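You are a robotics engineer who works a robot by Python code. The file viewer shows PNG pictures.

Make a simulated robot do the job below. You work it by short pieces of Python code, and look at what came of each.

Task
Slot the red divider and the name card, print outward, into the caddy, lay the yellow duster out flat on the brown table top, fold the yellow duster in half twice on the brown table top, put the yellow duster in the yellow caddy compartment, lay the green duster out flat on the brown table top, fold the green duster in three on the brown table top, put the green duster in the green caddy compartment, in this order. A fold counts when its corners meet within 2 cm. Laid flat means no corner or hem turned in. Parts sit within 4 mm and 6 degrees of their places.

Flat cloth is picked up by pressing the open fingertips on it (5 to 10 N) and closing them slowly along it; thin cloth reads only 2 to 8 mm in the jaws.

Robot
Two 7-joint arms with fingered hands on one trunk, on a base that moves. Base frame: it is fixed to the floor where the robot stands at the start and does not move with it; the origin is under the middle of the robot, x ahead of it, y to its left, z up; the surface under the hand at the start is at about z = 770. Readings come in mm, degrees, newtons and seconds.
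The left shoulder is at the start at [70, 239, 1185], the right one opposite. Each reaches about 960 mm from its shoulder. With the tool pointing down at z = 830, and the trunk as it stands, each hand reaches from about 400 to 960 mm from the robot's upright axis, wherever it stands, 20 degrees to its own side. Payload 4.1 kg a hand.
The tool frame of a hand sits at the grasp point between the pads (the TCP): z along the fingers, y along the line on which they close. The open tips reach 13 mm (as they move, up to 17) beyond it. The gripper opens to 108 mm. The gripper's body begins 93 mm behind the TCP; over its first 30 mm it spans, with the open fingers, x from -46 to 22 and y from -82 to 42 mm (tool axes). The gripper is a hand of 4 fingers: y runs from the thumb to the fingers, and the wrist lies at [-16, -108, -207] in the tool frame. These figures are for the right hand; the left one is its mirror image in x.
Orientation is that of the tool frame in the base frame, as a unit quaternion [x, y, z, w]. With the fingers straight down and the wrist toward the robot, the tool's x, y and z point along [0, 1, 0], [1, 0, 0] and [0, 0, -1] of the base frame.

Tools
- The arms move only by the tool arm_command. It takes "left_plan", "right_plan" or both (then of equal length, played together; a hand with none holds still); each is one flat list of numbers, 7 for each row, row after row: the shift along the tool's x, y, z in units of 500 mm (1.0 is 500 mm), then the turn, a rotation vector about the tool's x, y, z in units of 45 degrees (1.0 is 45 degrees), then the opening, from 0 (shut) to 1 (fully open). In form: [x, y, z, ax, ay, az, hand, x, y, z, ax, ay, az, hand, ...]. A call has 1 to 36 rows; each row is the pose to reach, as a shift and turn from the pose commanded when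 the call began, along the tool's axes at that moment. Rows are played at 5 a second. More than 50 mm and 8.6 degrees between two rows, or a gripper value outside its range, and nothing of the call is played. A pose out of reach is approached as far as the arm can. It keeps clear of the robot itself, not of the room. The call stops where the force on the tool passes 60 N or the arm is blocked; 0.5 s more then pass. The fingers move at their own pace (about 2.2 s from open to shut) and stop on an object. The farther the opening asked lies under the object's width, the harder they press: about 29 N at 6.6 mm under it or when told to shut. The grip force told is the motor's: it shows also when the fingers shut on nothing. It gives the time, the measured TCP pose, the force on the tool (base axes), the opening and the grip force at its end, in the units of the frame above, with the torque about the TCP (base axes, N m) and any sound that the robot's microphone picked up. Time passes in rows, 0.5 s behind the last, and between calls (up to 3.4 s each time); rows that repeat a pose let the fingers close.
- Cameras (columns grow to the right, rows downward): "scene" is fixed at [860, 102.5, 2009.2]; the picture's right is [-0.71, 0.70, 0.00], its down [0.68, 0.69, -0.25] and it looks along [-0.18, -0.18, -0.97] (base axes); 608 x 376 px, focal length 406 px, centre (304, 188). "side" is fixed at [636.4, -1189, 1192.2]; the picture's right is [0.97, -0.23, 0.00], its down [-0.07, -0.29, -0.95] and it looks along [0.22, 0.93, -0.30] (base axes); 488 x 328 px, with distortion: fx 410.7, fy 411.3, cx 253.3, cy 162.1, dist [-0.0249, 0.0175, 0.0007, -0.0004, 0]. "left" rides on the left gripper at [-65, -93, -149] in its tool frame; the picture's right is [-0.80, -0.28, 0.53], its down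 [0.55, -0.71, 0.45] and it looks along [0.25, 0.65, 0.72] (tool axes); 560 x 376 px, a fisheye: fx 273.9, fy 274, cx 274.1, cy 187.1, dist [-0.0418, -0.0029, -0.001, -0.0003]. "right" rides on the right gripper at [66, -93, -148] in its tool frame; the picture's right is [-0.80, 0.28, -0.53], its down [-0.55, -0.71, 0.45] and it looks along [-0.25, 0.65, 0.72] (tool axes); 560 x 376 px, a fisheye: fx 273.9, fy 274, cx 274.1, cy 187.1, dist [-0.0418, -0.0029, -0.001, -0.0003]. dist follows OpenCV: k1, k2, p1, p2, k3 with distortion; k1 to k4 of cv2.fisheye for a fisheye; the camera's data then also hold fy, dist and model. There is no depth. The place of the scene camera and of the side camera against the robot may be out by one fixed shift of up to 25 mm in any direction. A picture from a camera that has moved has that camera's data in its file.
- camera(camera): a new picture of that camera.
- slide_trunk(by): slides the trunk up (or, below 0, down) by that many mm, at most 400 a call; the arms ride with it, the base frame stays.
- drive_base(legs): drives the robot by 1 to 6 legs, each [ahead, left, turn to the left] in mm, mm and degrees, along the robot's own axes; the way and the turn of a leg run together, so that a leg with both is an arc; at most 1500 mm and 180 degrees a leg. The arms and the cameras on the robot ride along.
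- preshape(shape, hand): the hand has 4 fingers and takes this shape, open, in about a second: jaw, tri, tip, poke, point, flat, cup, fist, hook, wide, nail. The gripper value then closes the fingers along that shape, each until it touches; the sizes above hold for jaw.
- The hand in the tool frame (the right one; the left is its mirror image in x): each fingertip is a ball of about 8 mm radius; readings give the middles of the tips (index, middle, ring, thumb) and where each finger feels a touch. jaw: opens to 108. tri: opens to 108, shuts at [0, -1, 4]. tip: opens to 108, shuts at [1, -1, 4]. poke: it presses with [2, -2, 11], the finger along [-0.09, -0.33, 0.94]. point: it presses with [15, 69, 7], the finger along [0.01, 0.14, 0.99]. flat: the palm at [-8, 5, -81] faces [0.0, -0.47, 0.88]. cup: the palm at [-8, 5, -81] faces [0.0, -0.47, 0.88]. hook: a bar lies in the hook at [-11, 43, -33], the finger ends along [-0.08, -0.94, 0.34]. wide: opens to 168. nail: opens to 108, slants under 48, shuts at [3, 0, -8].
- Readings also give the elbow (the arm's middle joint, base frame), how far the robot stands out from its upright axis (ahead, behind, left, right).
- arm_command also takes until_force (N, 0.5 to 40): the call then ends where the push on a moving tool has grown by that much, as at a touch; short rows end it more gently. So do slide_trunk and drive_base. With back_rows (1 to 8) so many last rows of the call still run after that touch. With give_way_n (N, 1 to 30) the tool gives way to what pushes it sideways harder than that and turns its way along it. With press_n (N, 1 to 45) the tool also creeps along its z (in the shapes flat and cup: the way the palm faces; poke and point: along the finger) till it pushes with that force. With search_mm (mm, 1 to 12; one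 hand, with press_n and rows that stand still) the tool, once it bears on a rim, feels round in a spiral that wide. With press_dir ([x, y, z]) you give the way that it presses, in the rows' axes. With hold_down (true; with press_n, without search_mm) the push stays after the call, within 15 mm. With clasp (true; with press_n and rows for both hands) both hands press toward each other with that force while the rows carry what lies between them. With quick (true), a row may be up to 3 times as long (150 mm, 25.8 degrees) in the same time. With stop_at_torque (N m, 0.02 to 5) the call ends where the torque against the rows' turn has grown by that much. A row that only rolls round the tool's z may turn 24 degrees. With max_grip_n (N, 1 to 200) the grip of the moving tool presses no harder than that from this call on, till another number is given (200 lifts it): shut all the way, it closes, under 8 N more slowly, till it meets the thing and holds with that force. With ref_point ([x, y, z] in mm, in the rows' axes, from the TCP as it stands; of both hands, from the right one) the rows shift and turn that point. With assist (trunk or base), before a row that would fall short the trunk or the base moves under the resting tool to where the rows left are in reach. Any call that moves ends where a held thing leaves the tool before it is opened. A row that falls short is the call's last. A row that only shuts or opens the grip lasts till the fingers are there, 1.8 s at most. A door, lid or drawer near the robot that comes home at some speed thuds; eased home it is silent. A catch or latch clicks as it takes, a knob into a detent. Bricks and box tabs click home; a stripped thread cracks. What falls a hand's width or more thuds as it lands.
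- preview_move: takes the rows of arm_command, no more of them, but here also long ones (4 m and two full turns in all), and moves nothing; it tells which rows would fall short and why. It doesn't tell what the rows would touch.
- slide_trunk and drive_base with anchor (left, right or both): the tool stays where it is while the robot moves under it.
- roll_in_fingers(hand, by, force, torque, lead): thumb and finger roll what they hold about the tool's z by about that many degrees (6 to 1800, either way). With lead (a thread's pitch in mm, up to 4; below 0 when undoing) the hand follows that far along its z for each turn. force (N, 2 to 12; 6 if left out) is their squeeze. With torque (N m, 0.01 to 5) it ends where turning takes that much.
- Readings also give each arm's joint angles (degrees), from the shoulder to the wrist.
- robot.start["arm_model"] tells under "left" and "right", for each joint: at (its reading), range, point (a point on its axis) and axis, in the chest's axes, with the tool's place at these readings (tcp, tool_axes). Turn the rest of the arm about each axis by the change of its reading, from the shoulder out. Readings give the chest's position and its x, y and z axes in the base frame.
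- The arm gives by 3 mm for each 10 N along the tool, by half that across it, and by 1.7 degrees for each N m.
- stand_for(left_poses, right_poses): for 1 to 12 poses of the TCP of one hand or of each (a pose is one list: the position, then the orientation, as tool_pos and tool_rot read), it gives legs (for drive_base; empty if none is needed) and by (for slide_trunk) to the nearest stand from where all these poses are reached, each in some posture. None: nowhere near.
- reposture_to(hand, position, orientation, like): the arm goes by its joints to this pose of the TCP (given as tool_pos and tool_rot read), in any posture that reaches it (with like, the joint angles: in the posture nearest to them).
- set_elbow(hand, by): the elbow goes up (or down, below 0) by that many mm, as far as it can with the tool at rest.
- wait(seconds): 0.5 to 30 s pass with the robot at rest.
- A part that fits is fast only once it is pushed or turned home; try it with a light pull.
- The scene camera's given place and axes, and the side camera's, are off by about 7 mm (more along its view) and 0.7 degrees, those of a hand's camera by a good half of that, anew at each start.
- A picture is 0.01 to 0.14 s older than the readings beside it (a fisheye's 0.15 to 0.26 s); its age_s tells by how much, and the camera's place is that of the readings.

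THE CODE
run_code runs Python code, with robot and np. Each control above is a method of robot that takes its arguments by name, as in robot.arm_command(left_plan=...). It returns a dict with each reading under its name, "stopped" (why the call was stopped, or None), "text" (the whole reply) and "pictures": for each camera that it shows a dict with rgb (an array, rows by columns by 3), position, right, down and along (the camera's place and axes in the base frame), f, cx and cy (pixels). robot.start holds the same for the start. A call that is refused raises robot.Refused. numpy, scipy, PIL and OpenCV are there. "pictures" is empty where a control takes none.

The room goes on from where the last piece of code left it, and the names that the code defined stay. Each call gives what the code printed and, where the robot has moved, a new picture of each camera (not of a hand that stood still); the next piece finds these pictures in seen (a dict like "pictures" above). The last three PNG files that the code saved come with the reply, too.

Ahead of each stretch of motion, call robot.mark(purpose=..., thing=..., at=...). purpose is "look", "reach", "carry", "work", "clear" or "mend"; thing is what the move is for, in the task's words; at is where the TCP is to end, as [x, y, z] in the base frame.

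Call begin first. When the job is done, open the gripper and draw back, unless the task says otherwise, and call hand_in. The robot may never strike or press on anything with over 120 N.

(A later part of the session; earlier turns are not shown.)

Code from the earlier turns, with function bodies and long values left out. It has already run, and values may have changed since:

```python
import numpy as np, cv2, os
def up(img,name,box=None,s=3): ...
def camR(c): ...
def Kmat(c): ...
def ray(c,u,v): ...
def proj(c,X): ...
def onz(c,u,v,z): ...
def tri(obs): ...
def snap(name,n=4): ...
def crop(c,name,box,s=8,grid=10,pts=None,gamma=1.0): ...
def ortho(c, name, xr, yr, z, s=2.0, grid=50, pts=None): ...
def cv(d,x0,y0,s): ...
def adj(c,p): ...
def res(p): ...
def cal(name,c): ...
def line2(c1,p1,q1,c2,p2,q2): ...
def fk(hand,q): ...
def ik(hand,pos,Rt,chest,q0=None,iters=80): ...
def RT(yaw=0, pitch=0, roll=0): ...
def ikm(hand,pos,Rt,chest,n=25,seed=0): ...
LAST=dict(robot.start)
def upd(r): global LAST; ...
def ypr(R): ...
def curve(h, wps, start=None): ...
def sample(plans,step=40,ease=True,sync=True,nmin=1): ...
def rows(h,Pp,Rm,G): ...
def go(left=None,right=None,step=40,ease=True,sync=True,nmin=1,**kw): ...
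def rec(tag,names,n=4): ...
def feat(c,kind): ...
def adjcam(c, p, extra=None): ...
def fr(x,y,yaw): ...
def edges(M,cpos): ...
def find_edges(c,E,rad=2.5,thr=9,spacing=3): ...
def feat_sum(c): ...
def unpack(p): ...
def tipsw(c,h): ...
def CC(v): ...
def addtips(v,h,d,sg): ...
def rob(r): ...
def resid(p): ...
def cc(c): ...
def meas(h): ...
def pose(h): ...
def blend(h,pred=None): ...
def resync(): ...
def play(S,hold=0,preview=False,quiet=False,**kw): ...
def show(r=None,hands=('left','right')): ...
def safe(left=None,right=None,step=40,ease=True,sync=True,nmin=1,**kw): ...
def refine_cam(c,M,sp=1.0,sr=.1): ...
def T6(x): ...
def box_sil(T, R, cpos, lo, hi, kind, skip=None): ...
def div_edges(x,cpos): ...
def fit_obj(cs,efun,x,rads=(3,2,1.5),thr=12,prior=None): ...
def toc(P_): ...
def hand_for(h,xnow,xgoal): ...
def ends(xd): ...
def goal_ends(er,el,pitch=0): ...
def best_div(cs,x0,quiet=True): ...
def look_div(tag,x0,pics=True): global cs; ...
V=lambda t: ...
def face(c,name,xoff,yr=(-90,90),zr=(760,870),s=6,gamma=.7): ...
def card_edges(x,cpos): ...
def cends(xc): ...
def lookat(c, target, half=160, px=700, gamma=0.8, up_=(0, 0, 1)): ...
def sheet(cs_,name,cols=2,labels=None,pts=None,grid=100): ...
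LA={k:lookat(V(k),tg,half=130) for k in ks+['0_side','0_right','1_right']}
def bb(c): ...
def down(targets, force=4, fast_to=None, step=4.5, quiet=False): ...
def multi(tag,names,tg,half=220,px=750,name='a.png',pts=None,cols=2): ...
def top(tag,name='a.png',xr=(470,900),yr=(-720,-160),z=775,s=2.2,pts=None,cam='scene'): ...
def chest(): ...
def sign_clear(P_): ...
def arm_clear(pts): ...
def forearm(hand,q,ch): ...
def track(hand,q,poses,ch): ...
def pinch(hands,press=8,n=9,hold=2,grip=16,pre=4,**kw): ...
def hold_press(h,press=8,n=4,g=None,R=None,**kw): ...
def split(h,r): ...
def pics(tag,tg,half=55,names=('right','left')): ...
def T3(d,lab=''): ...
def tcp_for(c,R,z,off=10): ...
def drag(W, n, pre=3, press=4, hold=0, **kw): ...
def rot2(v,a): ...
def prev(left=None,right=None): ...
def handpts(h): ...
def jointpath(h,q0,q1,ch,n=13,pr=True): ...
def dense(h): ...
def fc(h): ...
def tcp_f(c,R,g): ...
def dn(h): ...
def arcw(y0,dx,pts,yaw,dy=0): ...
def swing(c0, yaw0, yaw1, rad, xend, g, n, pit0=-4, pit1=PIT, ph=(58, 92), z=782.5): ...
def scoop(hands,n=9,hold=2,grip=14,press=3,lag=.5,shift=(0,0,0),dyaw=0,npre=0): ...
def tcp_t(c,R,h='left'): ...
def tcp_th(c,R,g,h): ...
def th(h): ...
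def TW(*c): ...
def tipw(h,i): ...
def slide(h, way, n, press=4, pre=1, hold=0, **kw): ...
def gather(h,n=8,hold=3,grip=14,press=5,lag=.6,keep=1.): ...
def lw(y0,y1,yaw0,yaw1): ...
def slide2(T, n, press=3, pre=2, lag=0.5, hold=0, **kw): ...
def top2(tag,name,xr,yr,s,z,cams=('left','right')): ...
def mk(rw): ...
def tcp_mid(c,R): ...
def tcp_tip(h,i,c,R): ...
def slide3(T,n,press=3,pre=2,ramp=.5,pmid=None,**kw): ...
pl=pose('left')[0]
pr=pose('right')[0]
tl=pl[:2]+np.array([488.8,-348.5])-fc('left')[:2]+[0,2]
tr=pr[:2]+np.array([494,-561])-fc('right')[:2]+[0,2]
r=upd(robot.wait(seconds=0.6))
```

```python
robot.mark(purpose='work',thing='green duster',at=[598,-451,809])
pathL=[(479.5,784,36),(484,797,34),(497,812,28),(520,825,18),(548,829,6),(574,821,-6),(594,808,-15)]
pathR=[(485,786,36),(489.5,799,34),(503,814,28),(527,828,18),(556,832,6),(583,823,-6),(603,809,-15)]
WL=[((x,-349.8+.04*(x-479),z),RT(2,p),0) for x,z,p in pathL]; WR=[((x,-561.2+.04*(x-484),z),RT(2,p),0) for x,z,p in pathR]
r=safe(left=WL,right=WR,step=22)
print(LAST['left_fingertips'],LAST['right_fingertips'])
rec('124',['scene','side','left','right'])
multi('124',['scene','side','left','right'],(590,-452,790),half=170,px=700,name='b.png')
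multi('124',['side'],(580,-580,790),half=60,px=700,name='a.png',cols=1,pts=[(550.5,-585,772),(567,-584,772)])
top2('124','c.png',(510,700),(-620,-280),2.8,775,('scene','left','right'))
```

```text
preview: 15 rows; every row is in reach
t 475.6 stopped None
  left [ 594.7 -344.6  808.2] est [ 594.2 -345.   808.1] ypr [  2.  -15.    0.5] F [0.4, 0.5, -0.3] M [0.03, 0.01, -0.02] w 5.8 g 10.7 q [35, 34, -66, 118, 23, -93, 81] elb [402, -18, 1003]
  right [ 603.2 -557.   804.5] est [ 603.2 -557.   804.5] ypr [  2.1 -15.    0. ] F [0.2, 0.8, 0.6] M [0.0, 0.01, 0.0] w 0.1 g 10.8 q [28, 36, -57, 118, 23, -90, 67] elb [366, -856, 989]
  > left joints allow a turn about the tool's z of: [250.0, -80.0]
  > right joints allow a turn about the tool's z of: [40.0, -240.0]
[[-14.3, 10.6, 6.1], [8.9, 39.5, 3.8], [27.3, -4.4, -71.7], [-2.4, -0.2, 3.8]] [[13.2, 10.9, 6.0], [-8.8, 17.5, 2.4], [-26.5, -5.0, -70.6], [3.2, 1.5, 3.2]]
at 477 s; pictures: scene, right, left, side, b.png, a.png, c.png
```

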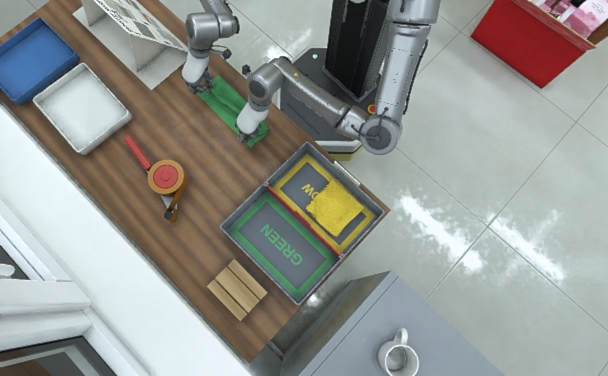

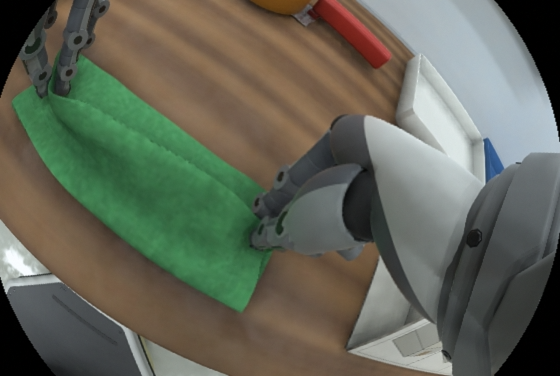

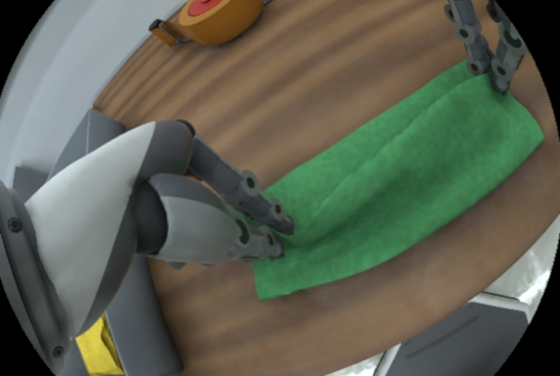

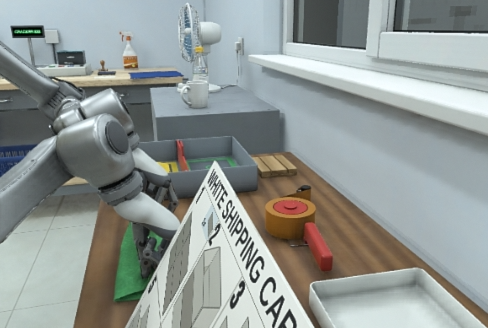

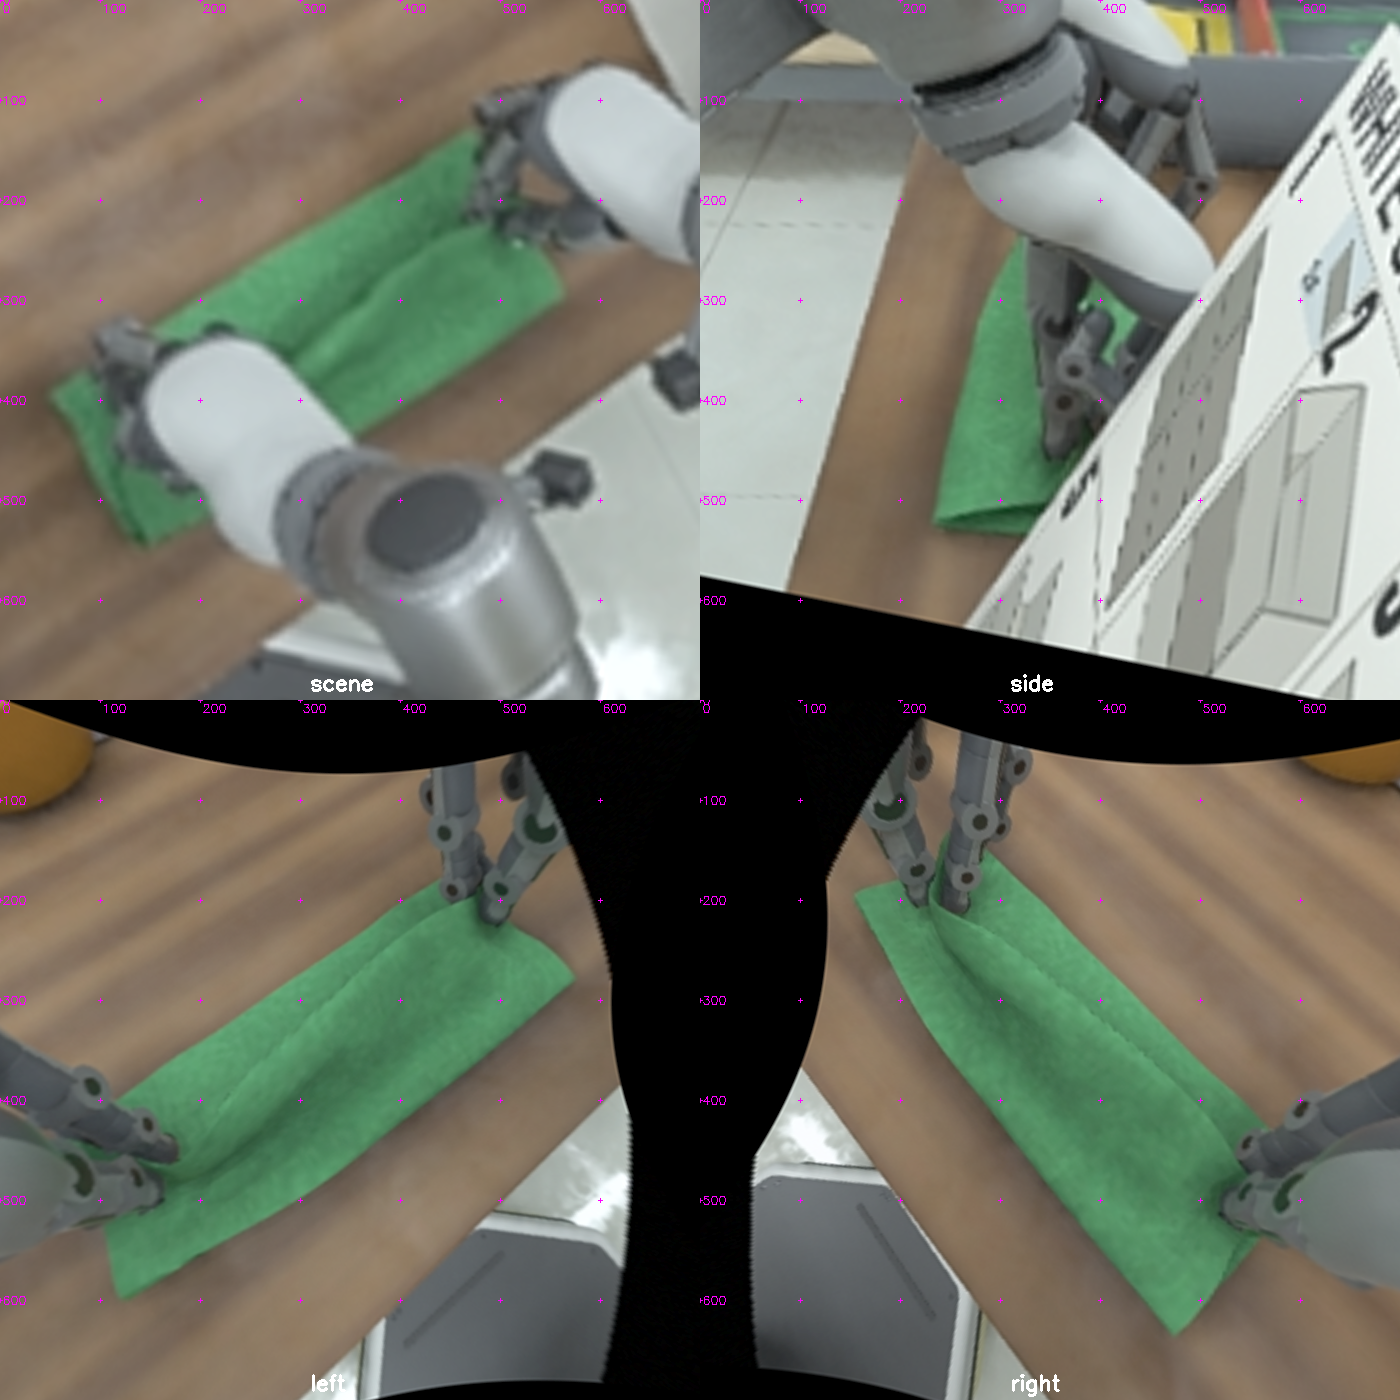

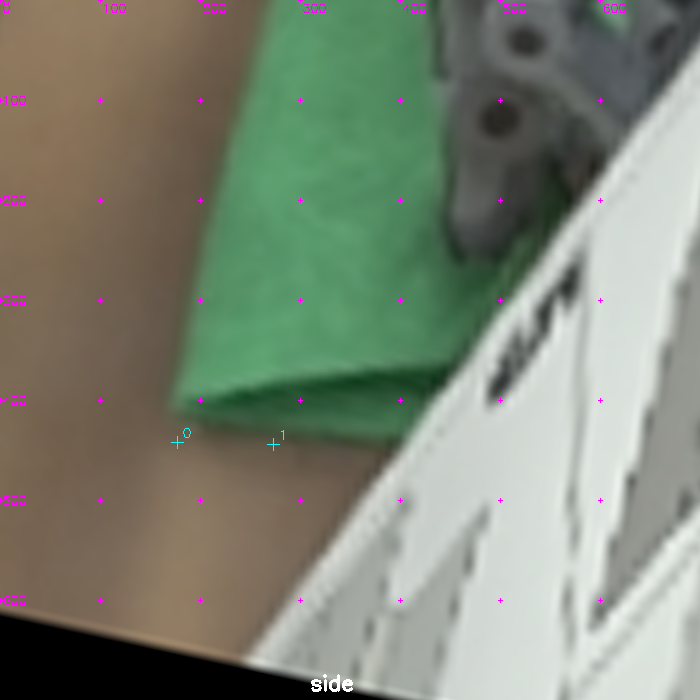

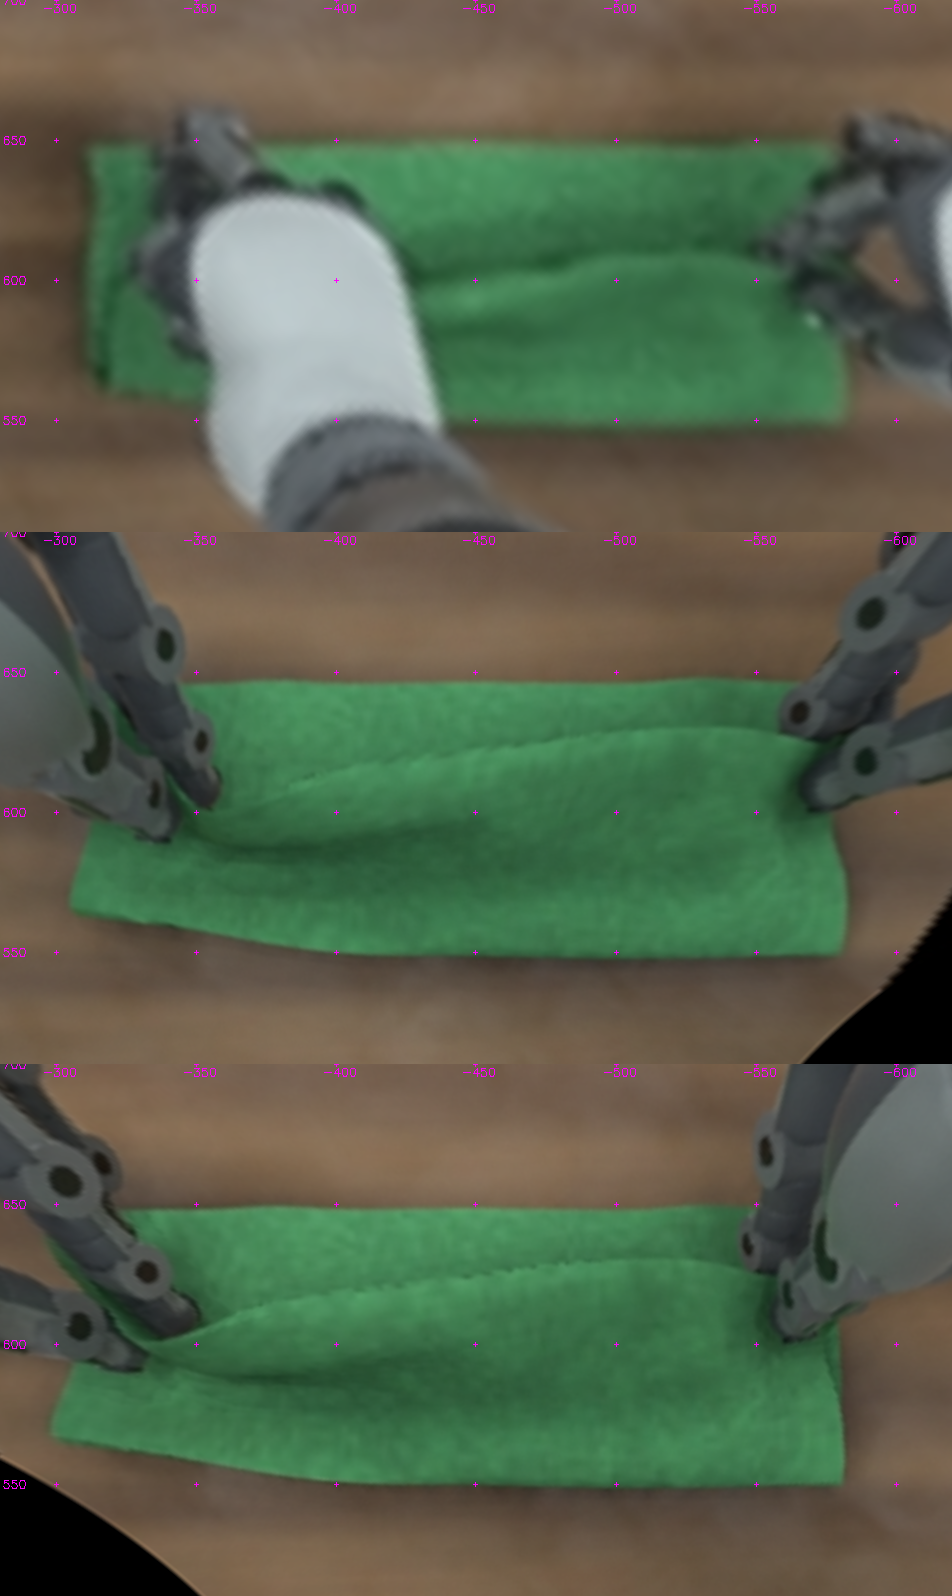

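```python
multi('124',['scene','left','right'],(595,-322,790),half=65,px=640,name='a.png',cols=3)
LA2={k:LA[k] for k in LA if k.startswith('124')}
multi('124',['scene','left','right'],(605,-570,790),half=65,px=640,name='b.png',cols=3)
LA3={k:LA[k] for k in LA if k.startswith('124')}
for h in('left','right'): print(h,[tipw(h,i).round(1) for i in range(4)])
```

```text
left [array([ 603.4, -359. ,  799.4]), array([ 631. , -334.8,  794.2]), array([ 607.6, -317.4,  878.5]), array([ 593.1, -347.4,  804.4])]
right [array([ 611.7, -543.5,  795.9]), array([ 619.8, -565.2,  797.6]), array([ 617.6, -583. ,  874. ]), array([ 603.7, -553.8,  801. ])]
at 477 s; pictures: a.png, b.png
```

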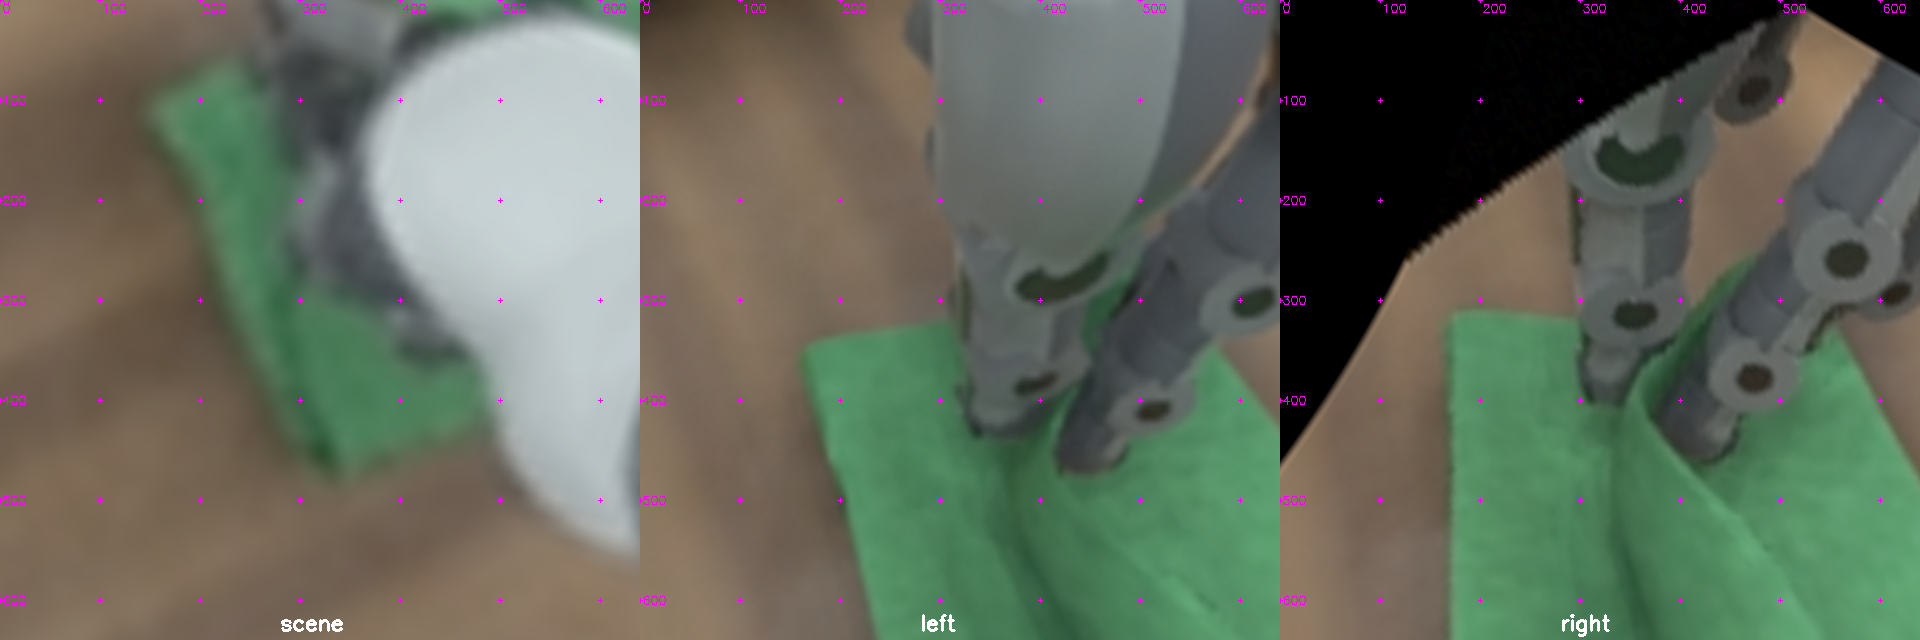

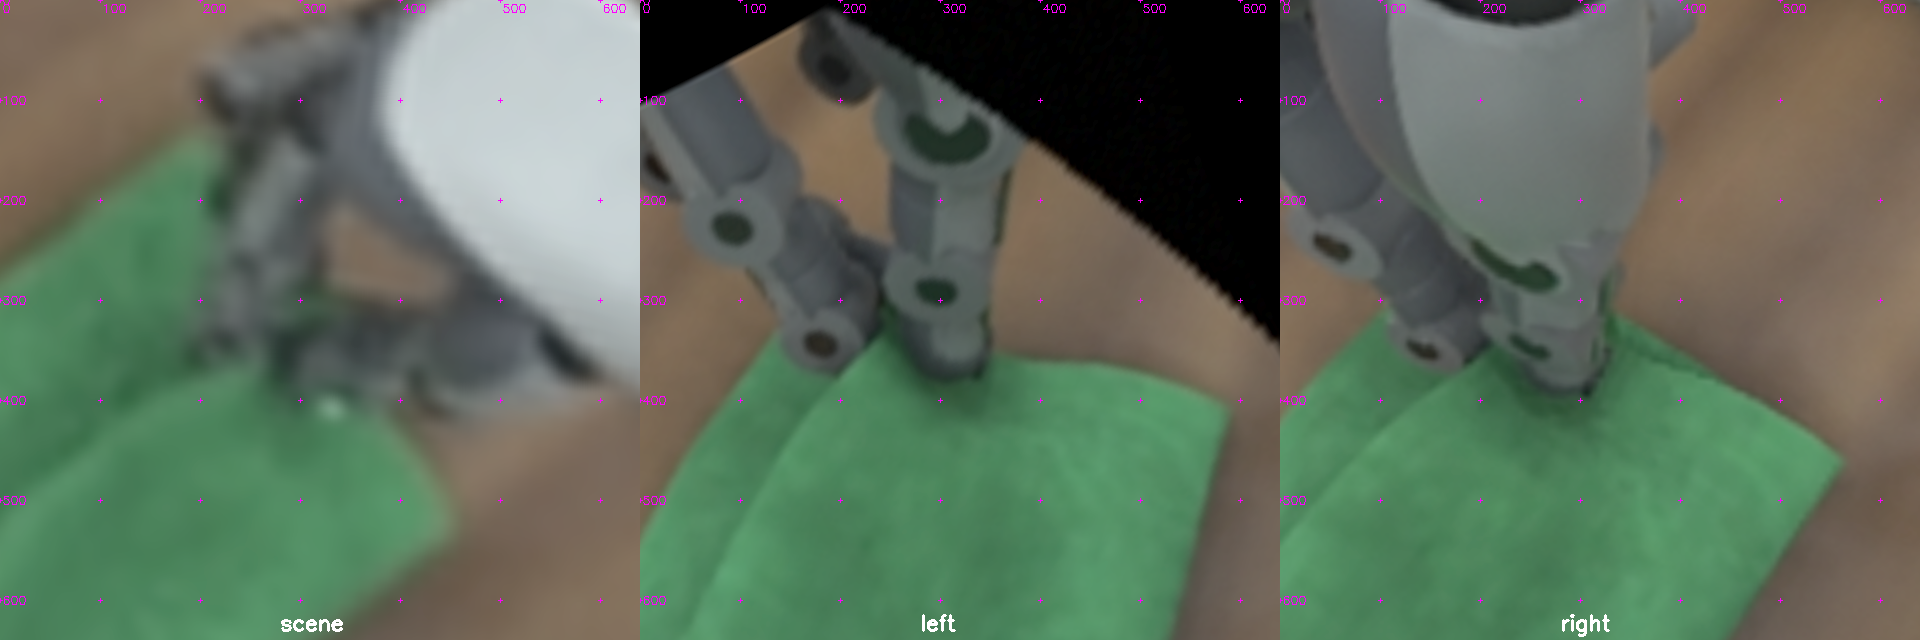

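```python
LA.update(LA2); T3({'124_scene':(335,478),'124_left':(163,348),'124_right':(170,312)},'left hinge end'); T3({'124_left':(163,348),'124_right':(170,312)},'left hinge end (hands)')
print('FL',onz(LA['124_scene'],145,103,773).round(1))
LA.update(LA3); T3({'124_scene':(458,530),'124_left':(590,408),'124_right':(563,462)},'right hinge end'); T3({'124_left':(590,408),'124_right':(563,462)},'right hinge end (hands)')
```

```text
left hinge end [ 564.7 -312.2  789. ] [[0, -3], [1, -5], [-5, 4]]
left hinge end (hands) [ 564.6 -315.6  793.2] [[4, -2], [-4, 1]]
FL [ 648.2 -311.9  773. ]
right hinge end [ 549.3 -580.3  775.2] [[-4, 0], [0, -3], [3, 1]]
right hinge end (hands) [ 549.5 -580.6  774. ] [[-2, 0], [2, 1]]
at 477 s; pictures: none, as the robot has not moved
```

```python
robot.mark(purpose='work',thing='green duster',at=[614,-451,801])
r=safe(left=[((605,-345,802),RT(1,-16),0)],right=[((615,-557,804),RT(1,-18),0),((623,-557,800),RT(1,-20),0)],step=6,nmin=5)
print(LAST['left_fingertips'],LAST['right_fingertips'])
rec('125',['scene','side','left','right'])
multi('125',['scene','side','left','right'],(600,-452,790),half=170,px=700,name='b.png')
multi('125',['side'],(580,-580,790),half=60,px=700,name='a.png',cols=1,pts=[(549.5,-581,772),(566,-581,772)])
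top2('125','c.png',(520,690),(-620,-280),2.8,775,('scene','left','right'))
```

```text
preview: 6 rows; every row is in reach
t 478.5 stopped None
  left [ 605.  -344.8  800.2] est [ 605.  -344.9  801.5] ypr [  1.2 -16.2   0.1] F [-0.3, -0.3, -0.2] M [0.05, -0.01, -0.01] w 5.9 g 10.4 q [36, 34, -66, 116, 25, -91, 79] elb [406, -27, 1004]
  right [ 624.5 -556.1  800.8] est [ 623.4 -556.7  800.2] ypr [  1.2 -20.   -0. ] F [-0.5, 0.3, 0.4] M [-0.01, 0.01, 0.0] w 0.1 g 11.0 q [32, 35, -55, 113, 30, -90, 65] elb [388, -845, 994]
  > left joints allow a turn about the tool's z of: [240.0, -60.0]
  > right joints allow a turn about the tool's z of: [100.0, -230.0]
[[-14.3, 10.6, 6.1], [8.9, 39.5, 3.8], [27.3, -4.4, -71.7], [-2.4, -0.2, 3.8]] [[11.9, 11.5, 6.9], [-9.4, 15.5, 1.6], [-26.5, -5.0, -70.6], [2.3, 0.6, 3.1]]
at 479 s; pictures: scene, right, left, side, b.png, a.png, c.png
```

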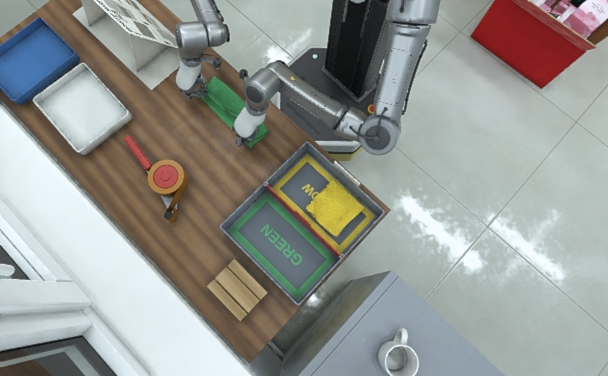

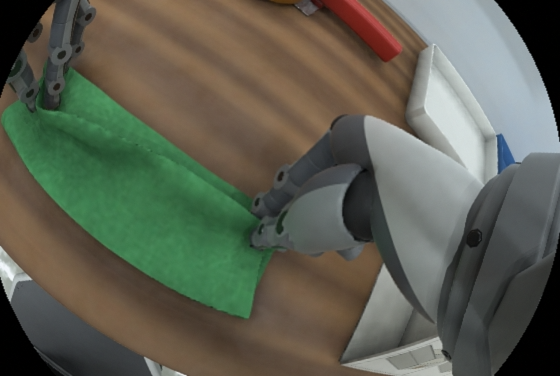

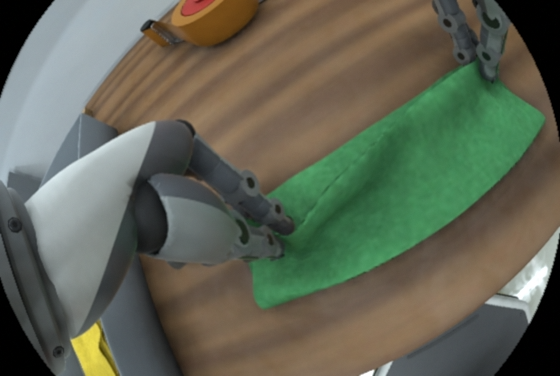

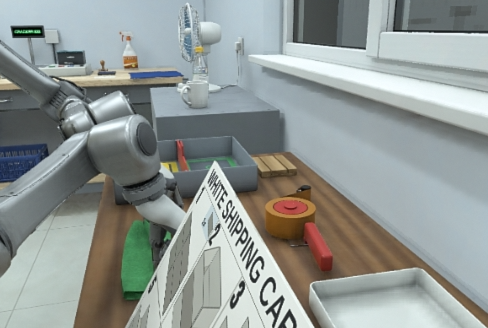

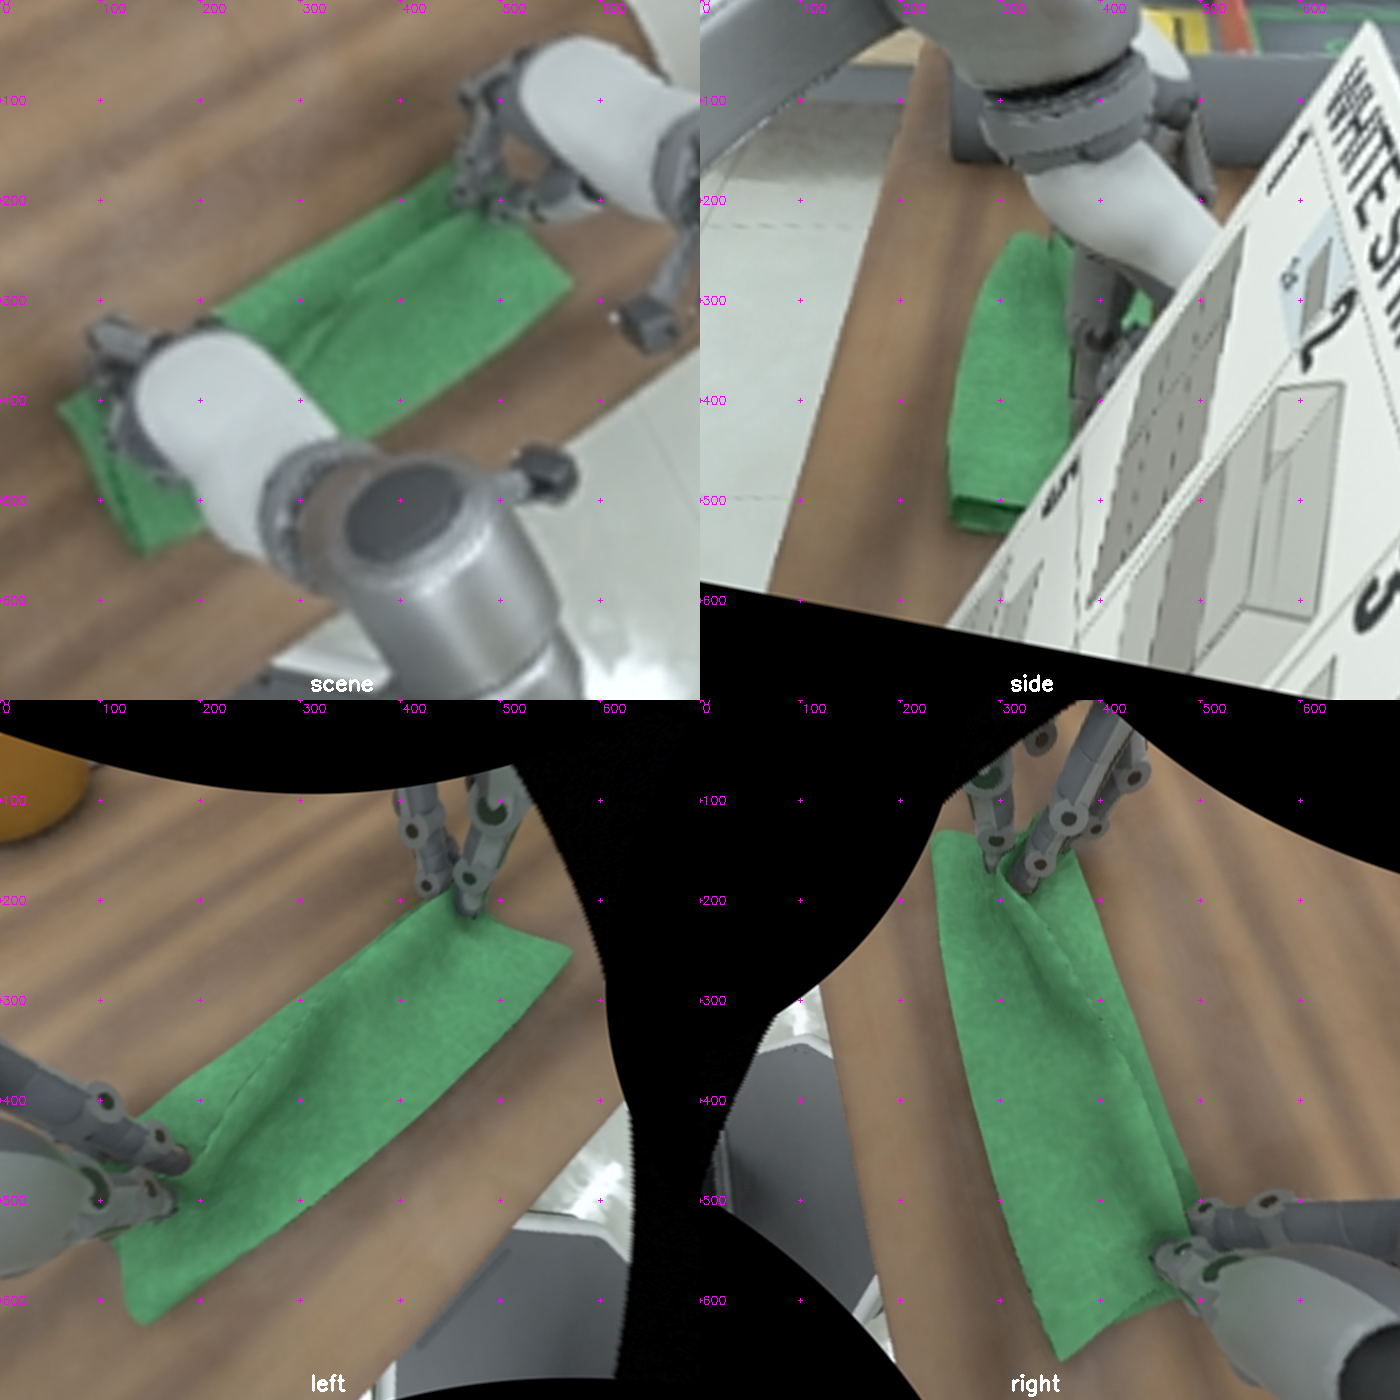

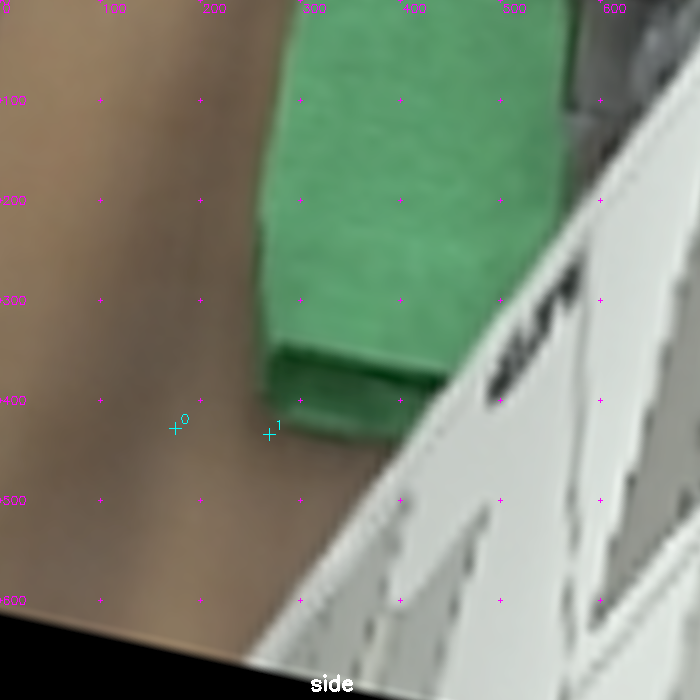

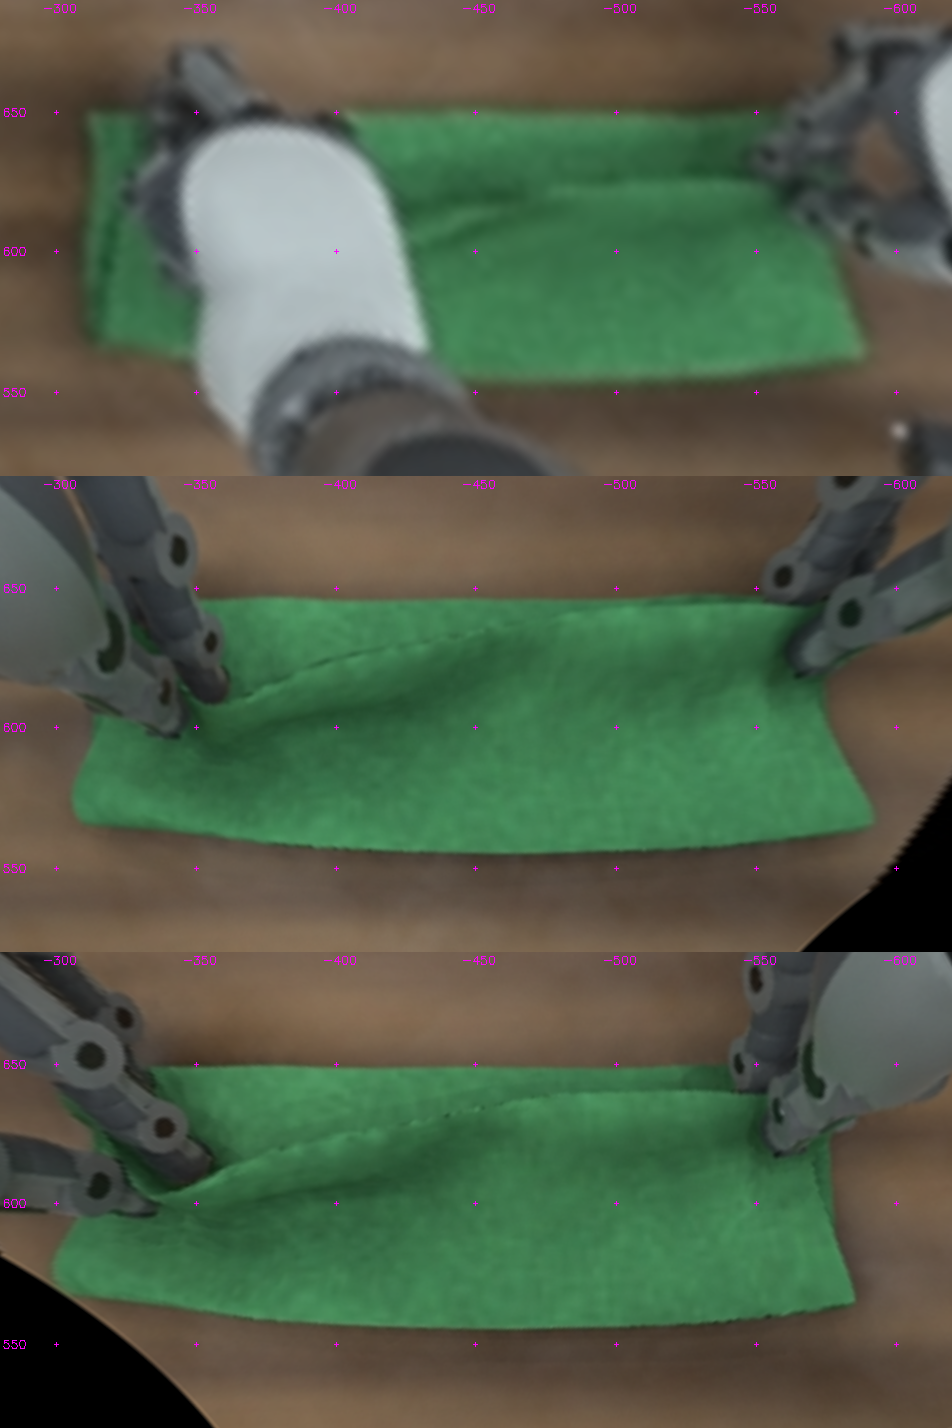

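```python
robot.mark(purpose='clear',thing='green duster',at=[640,-451,804])
tl=th('left'); tr=th('right'); print(tl,tr)
rowsL=[];rowsR=[]
Gs=[.09,.18,.27,.32,.32]; ty=[3,10,17,22,25.3]; 
for i,(g,y_) in enumerate(zip(Gs,ty)):
    a=(i+1)/5
    R1=RT(1,-16+14*a); R2=RT(1,-20+18*a)
    rowsL.append((tl+[2*a,0,2*a]-R1@np.array([-2.4+4.6*a,-y_,3.5]),R1,g)); rowsR.append((tr+[-2*a,0,3*a]-R2@np.array([2.3-4.5*a,-y_,3.]),R2,g))
S={'left':mk(rowsL),'right':mk(rowsR)}
if play(S,preview=True): r=play(S)
for h in('left','right'): print(h,[tipw(h,i).round(1) for i in (0,1,3)])
rec('126',['scene','side','left','right'])
multi('126',['scene','side','left','right'],(610,-452,785),half=170,px=700,name='b.png')
top2('126','c.png',(520,700),(-620,-280),2.8,775,('scene','left','right'))
```

```text
[ 603.80070516 -347.36068221  797.86250232] [ 622.91143847 -554.4401426   797.12126555]
preview: 5 rows; every row is in reach
t 480.3 stopped None
  left [ 631.4 -348.8  801.3] est [ 631.3 -349.   802.1] ypr [ 1.1 -2.2  0.1] F [0.9, 0.1, 1.5] M [0.0, 0.0, -0.04] w 33.0 g 0.0 q [34, 34, -70, 115, 8, -86, 82] elb [397, -23, 996]
  right [ 646.4 -551.5  802.2] est [ 646.3 -551.7  802.2] ypr [ 1.1 -2.3 -0.1] F [-0.2, 0.1, 0.2] M [0.04, 0.02, -0.02] w 33.0 g 0.1 q [27, 35, -59, 114, 8, -82, 70] elb [358, -847, 978]
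  > left joints allow a turn about the tool's z of: [80.0, -40.0]
  > right joints allow a turn about the tool's z of: [40.0, -250.0]
left [array([ 656. , -356.6,  796.6]), array([ 655.6, -339.5,  797.6]), array([ 605.1, -347.5,  800.2])]
right [array([ 671.1, -542.6,  796.7]), array([ 672.2, -560.2,  795.8]), array([ 619.7, -554.1,  800.3])]
at 480 s; pictures: scene, right, left, side, b.png, c.png
```

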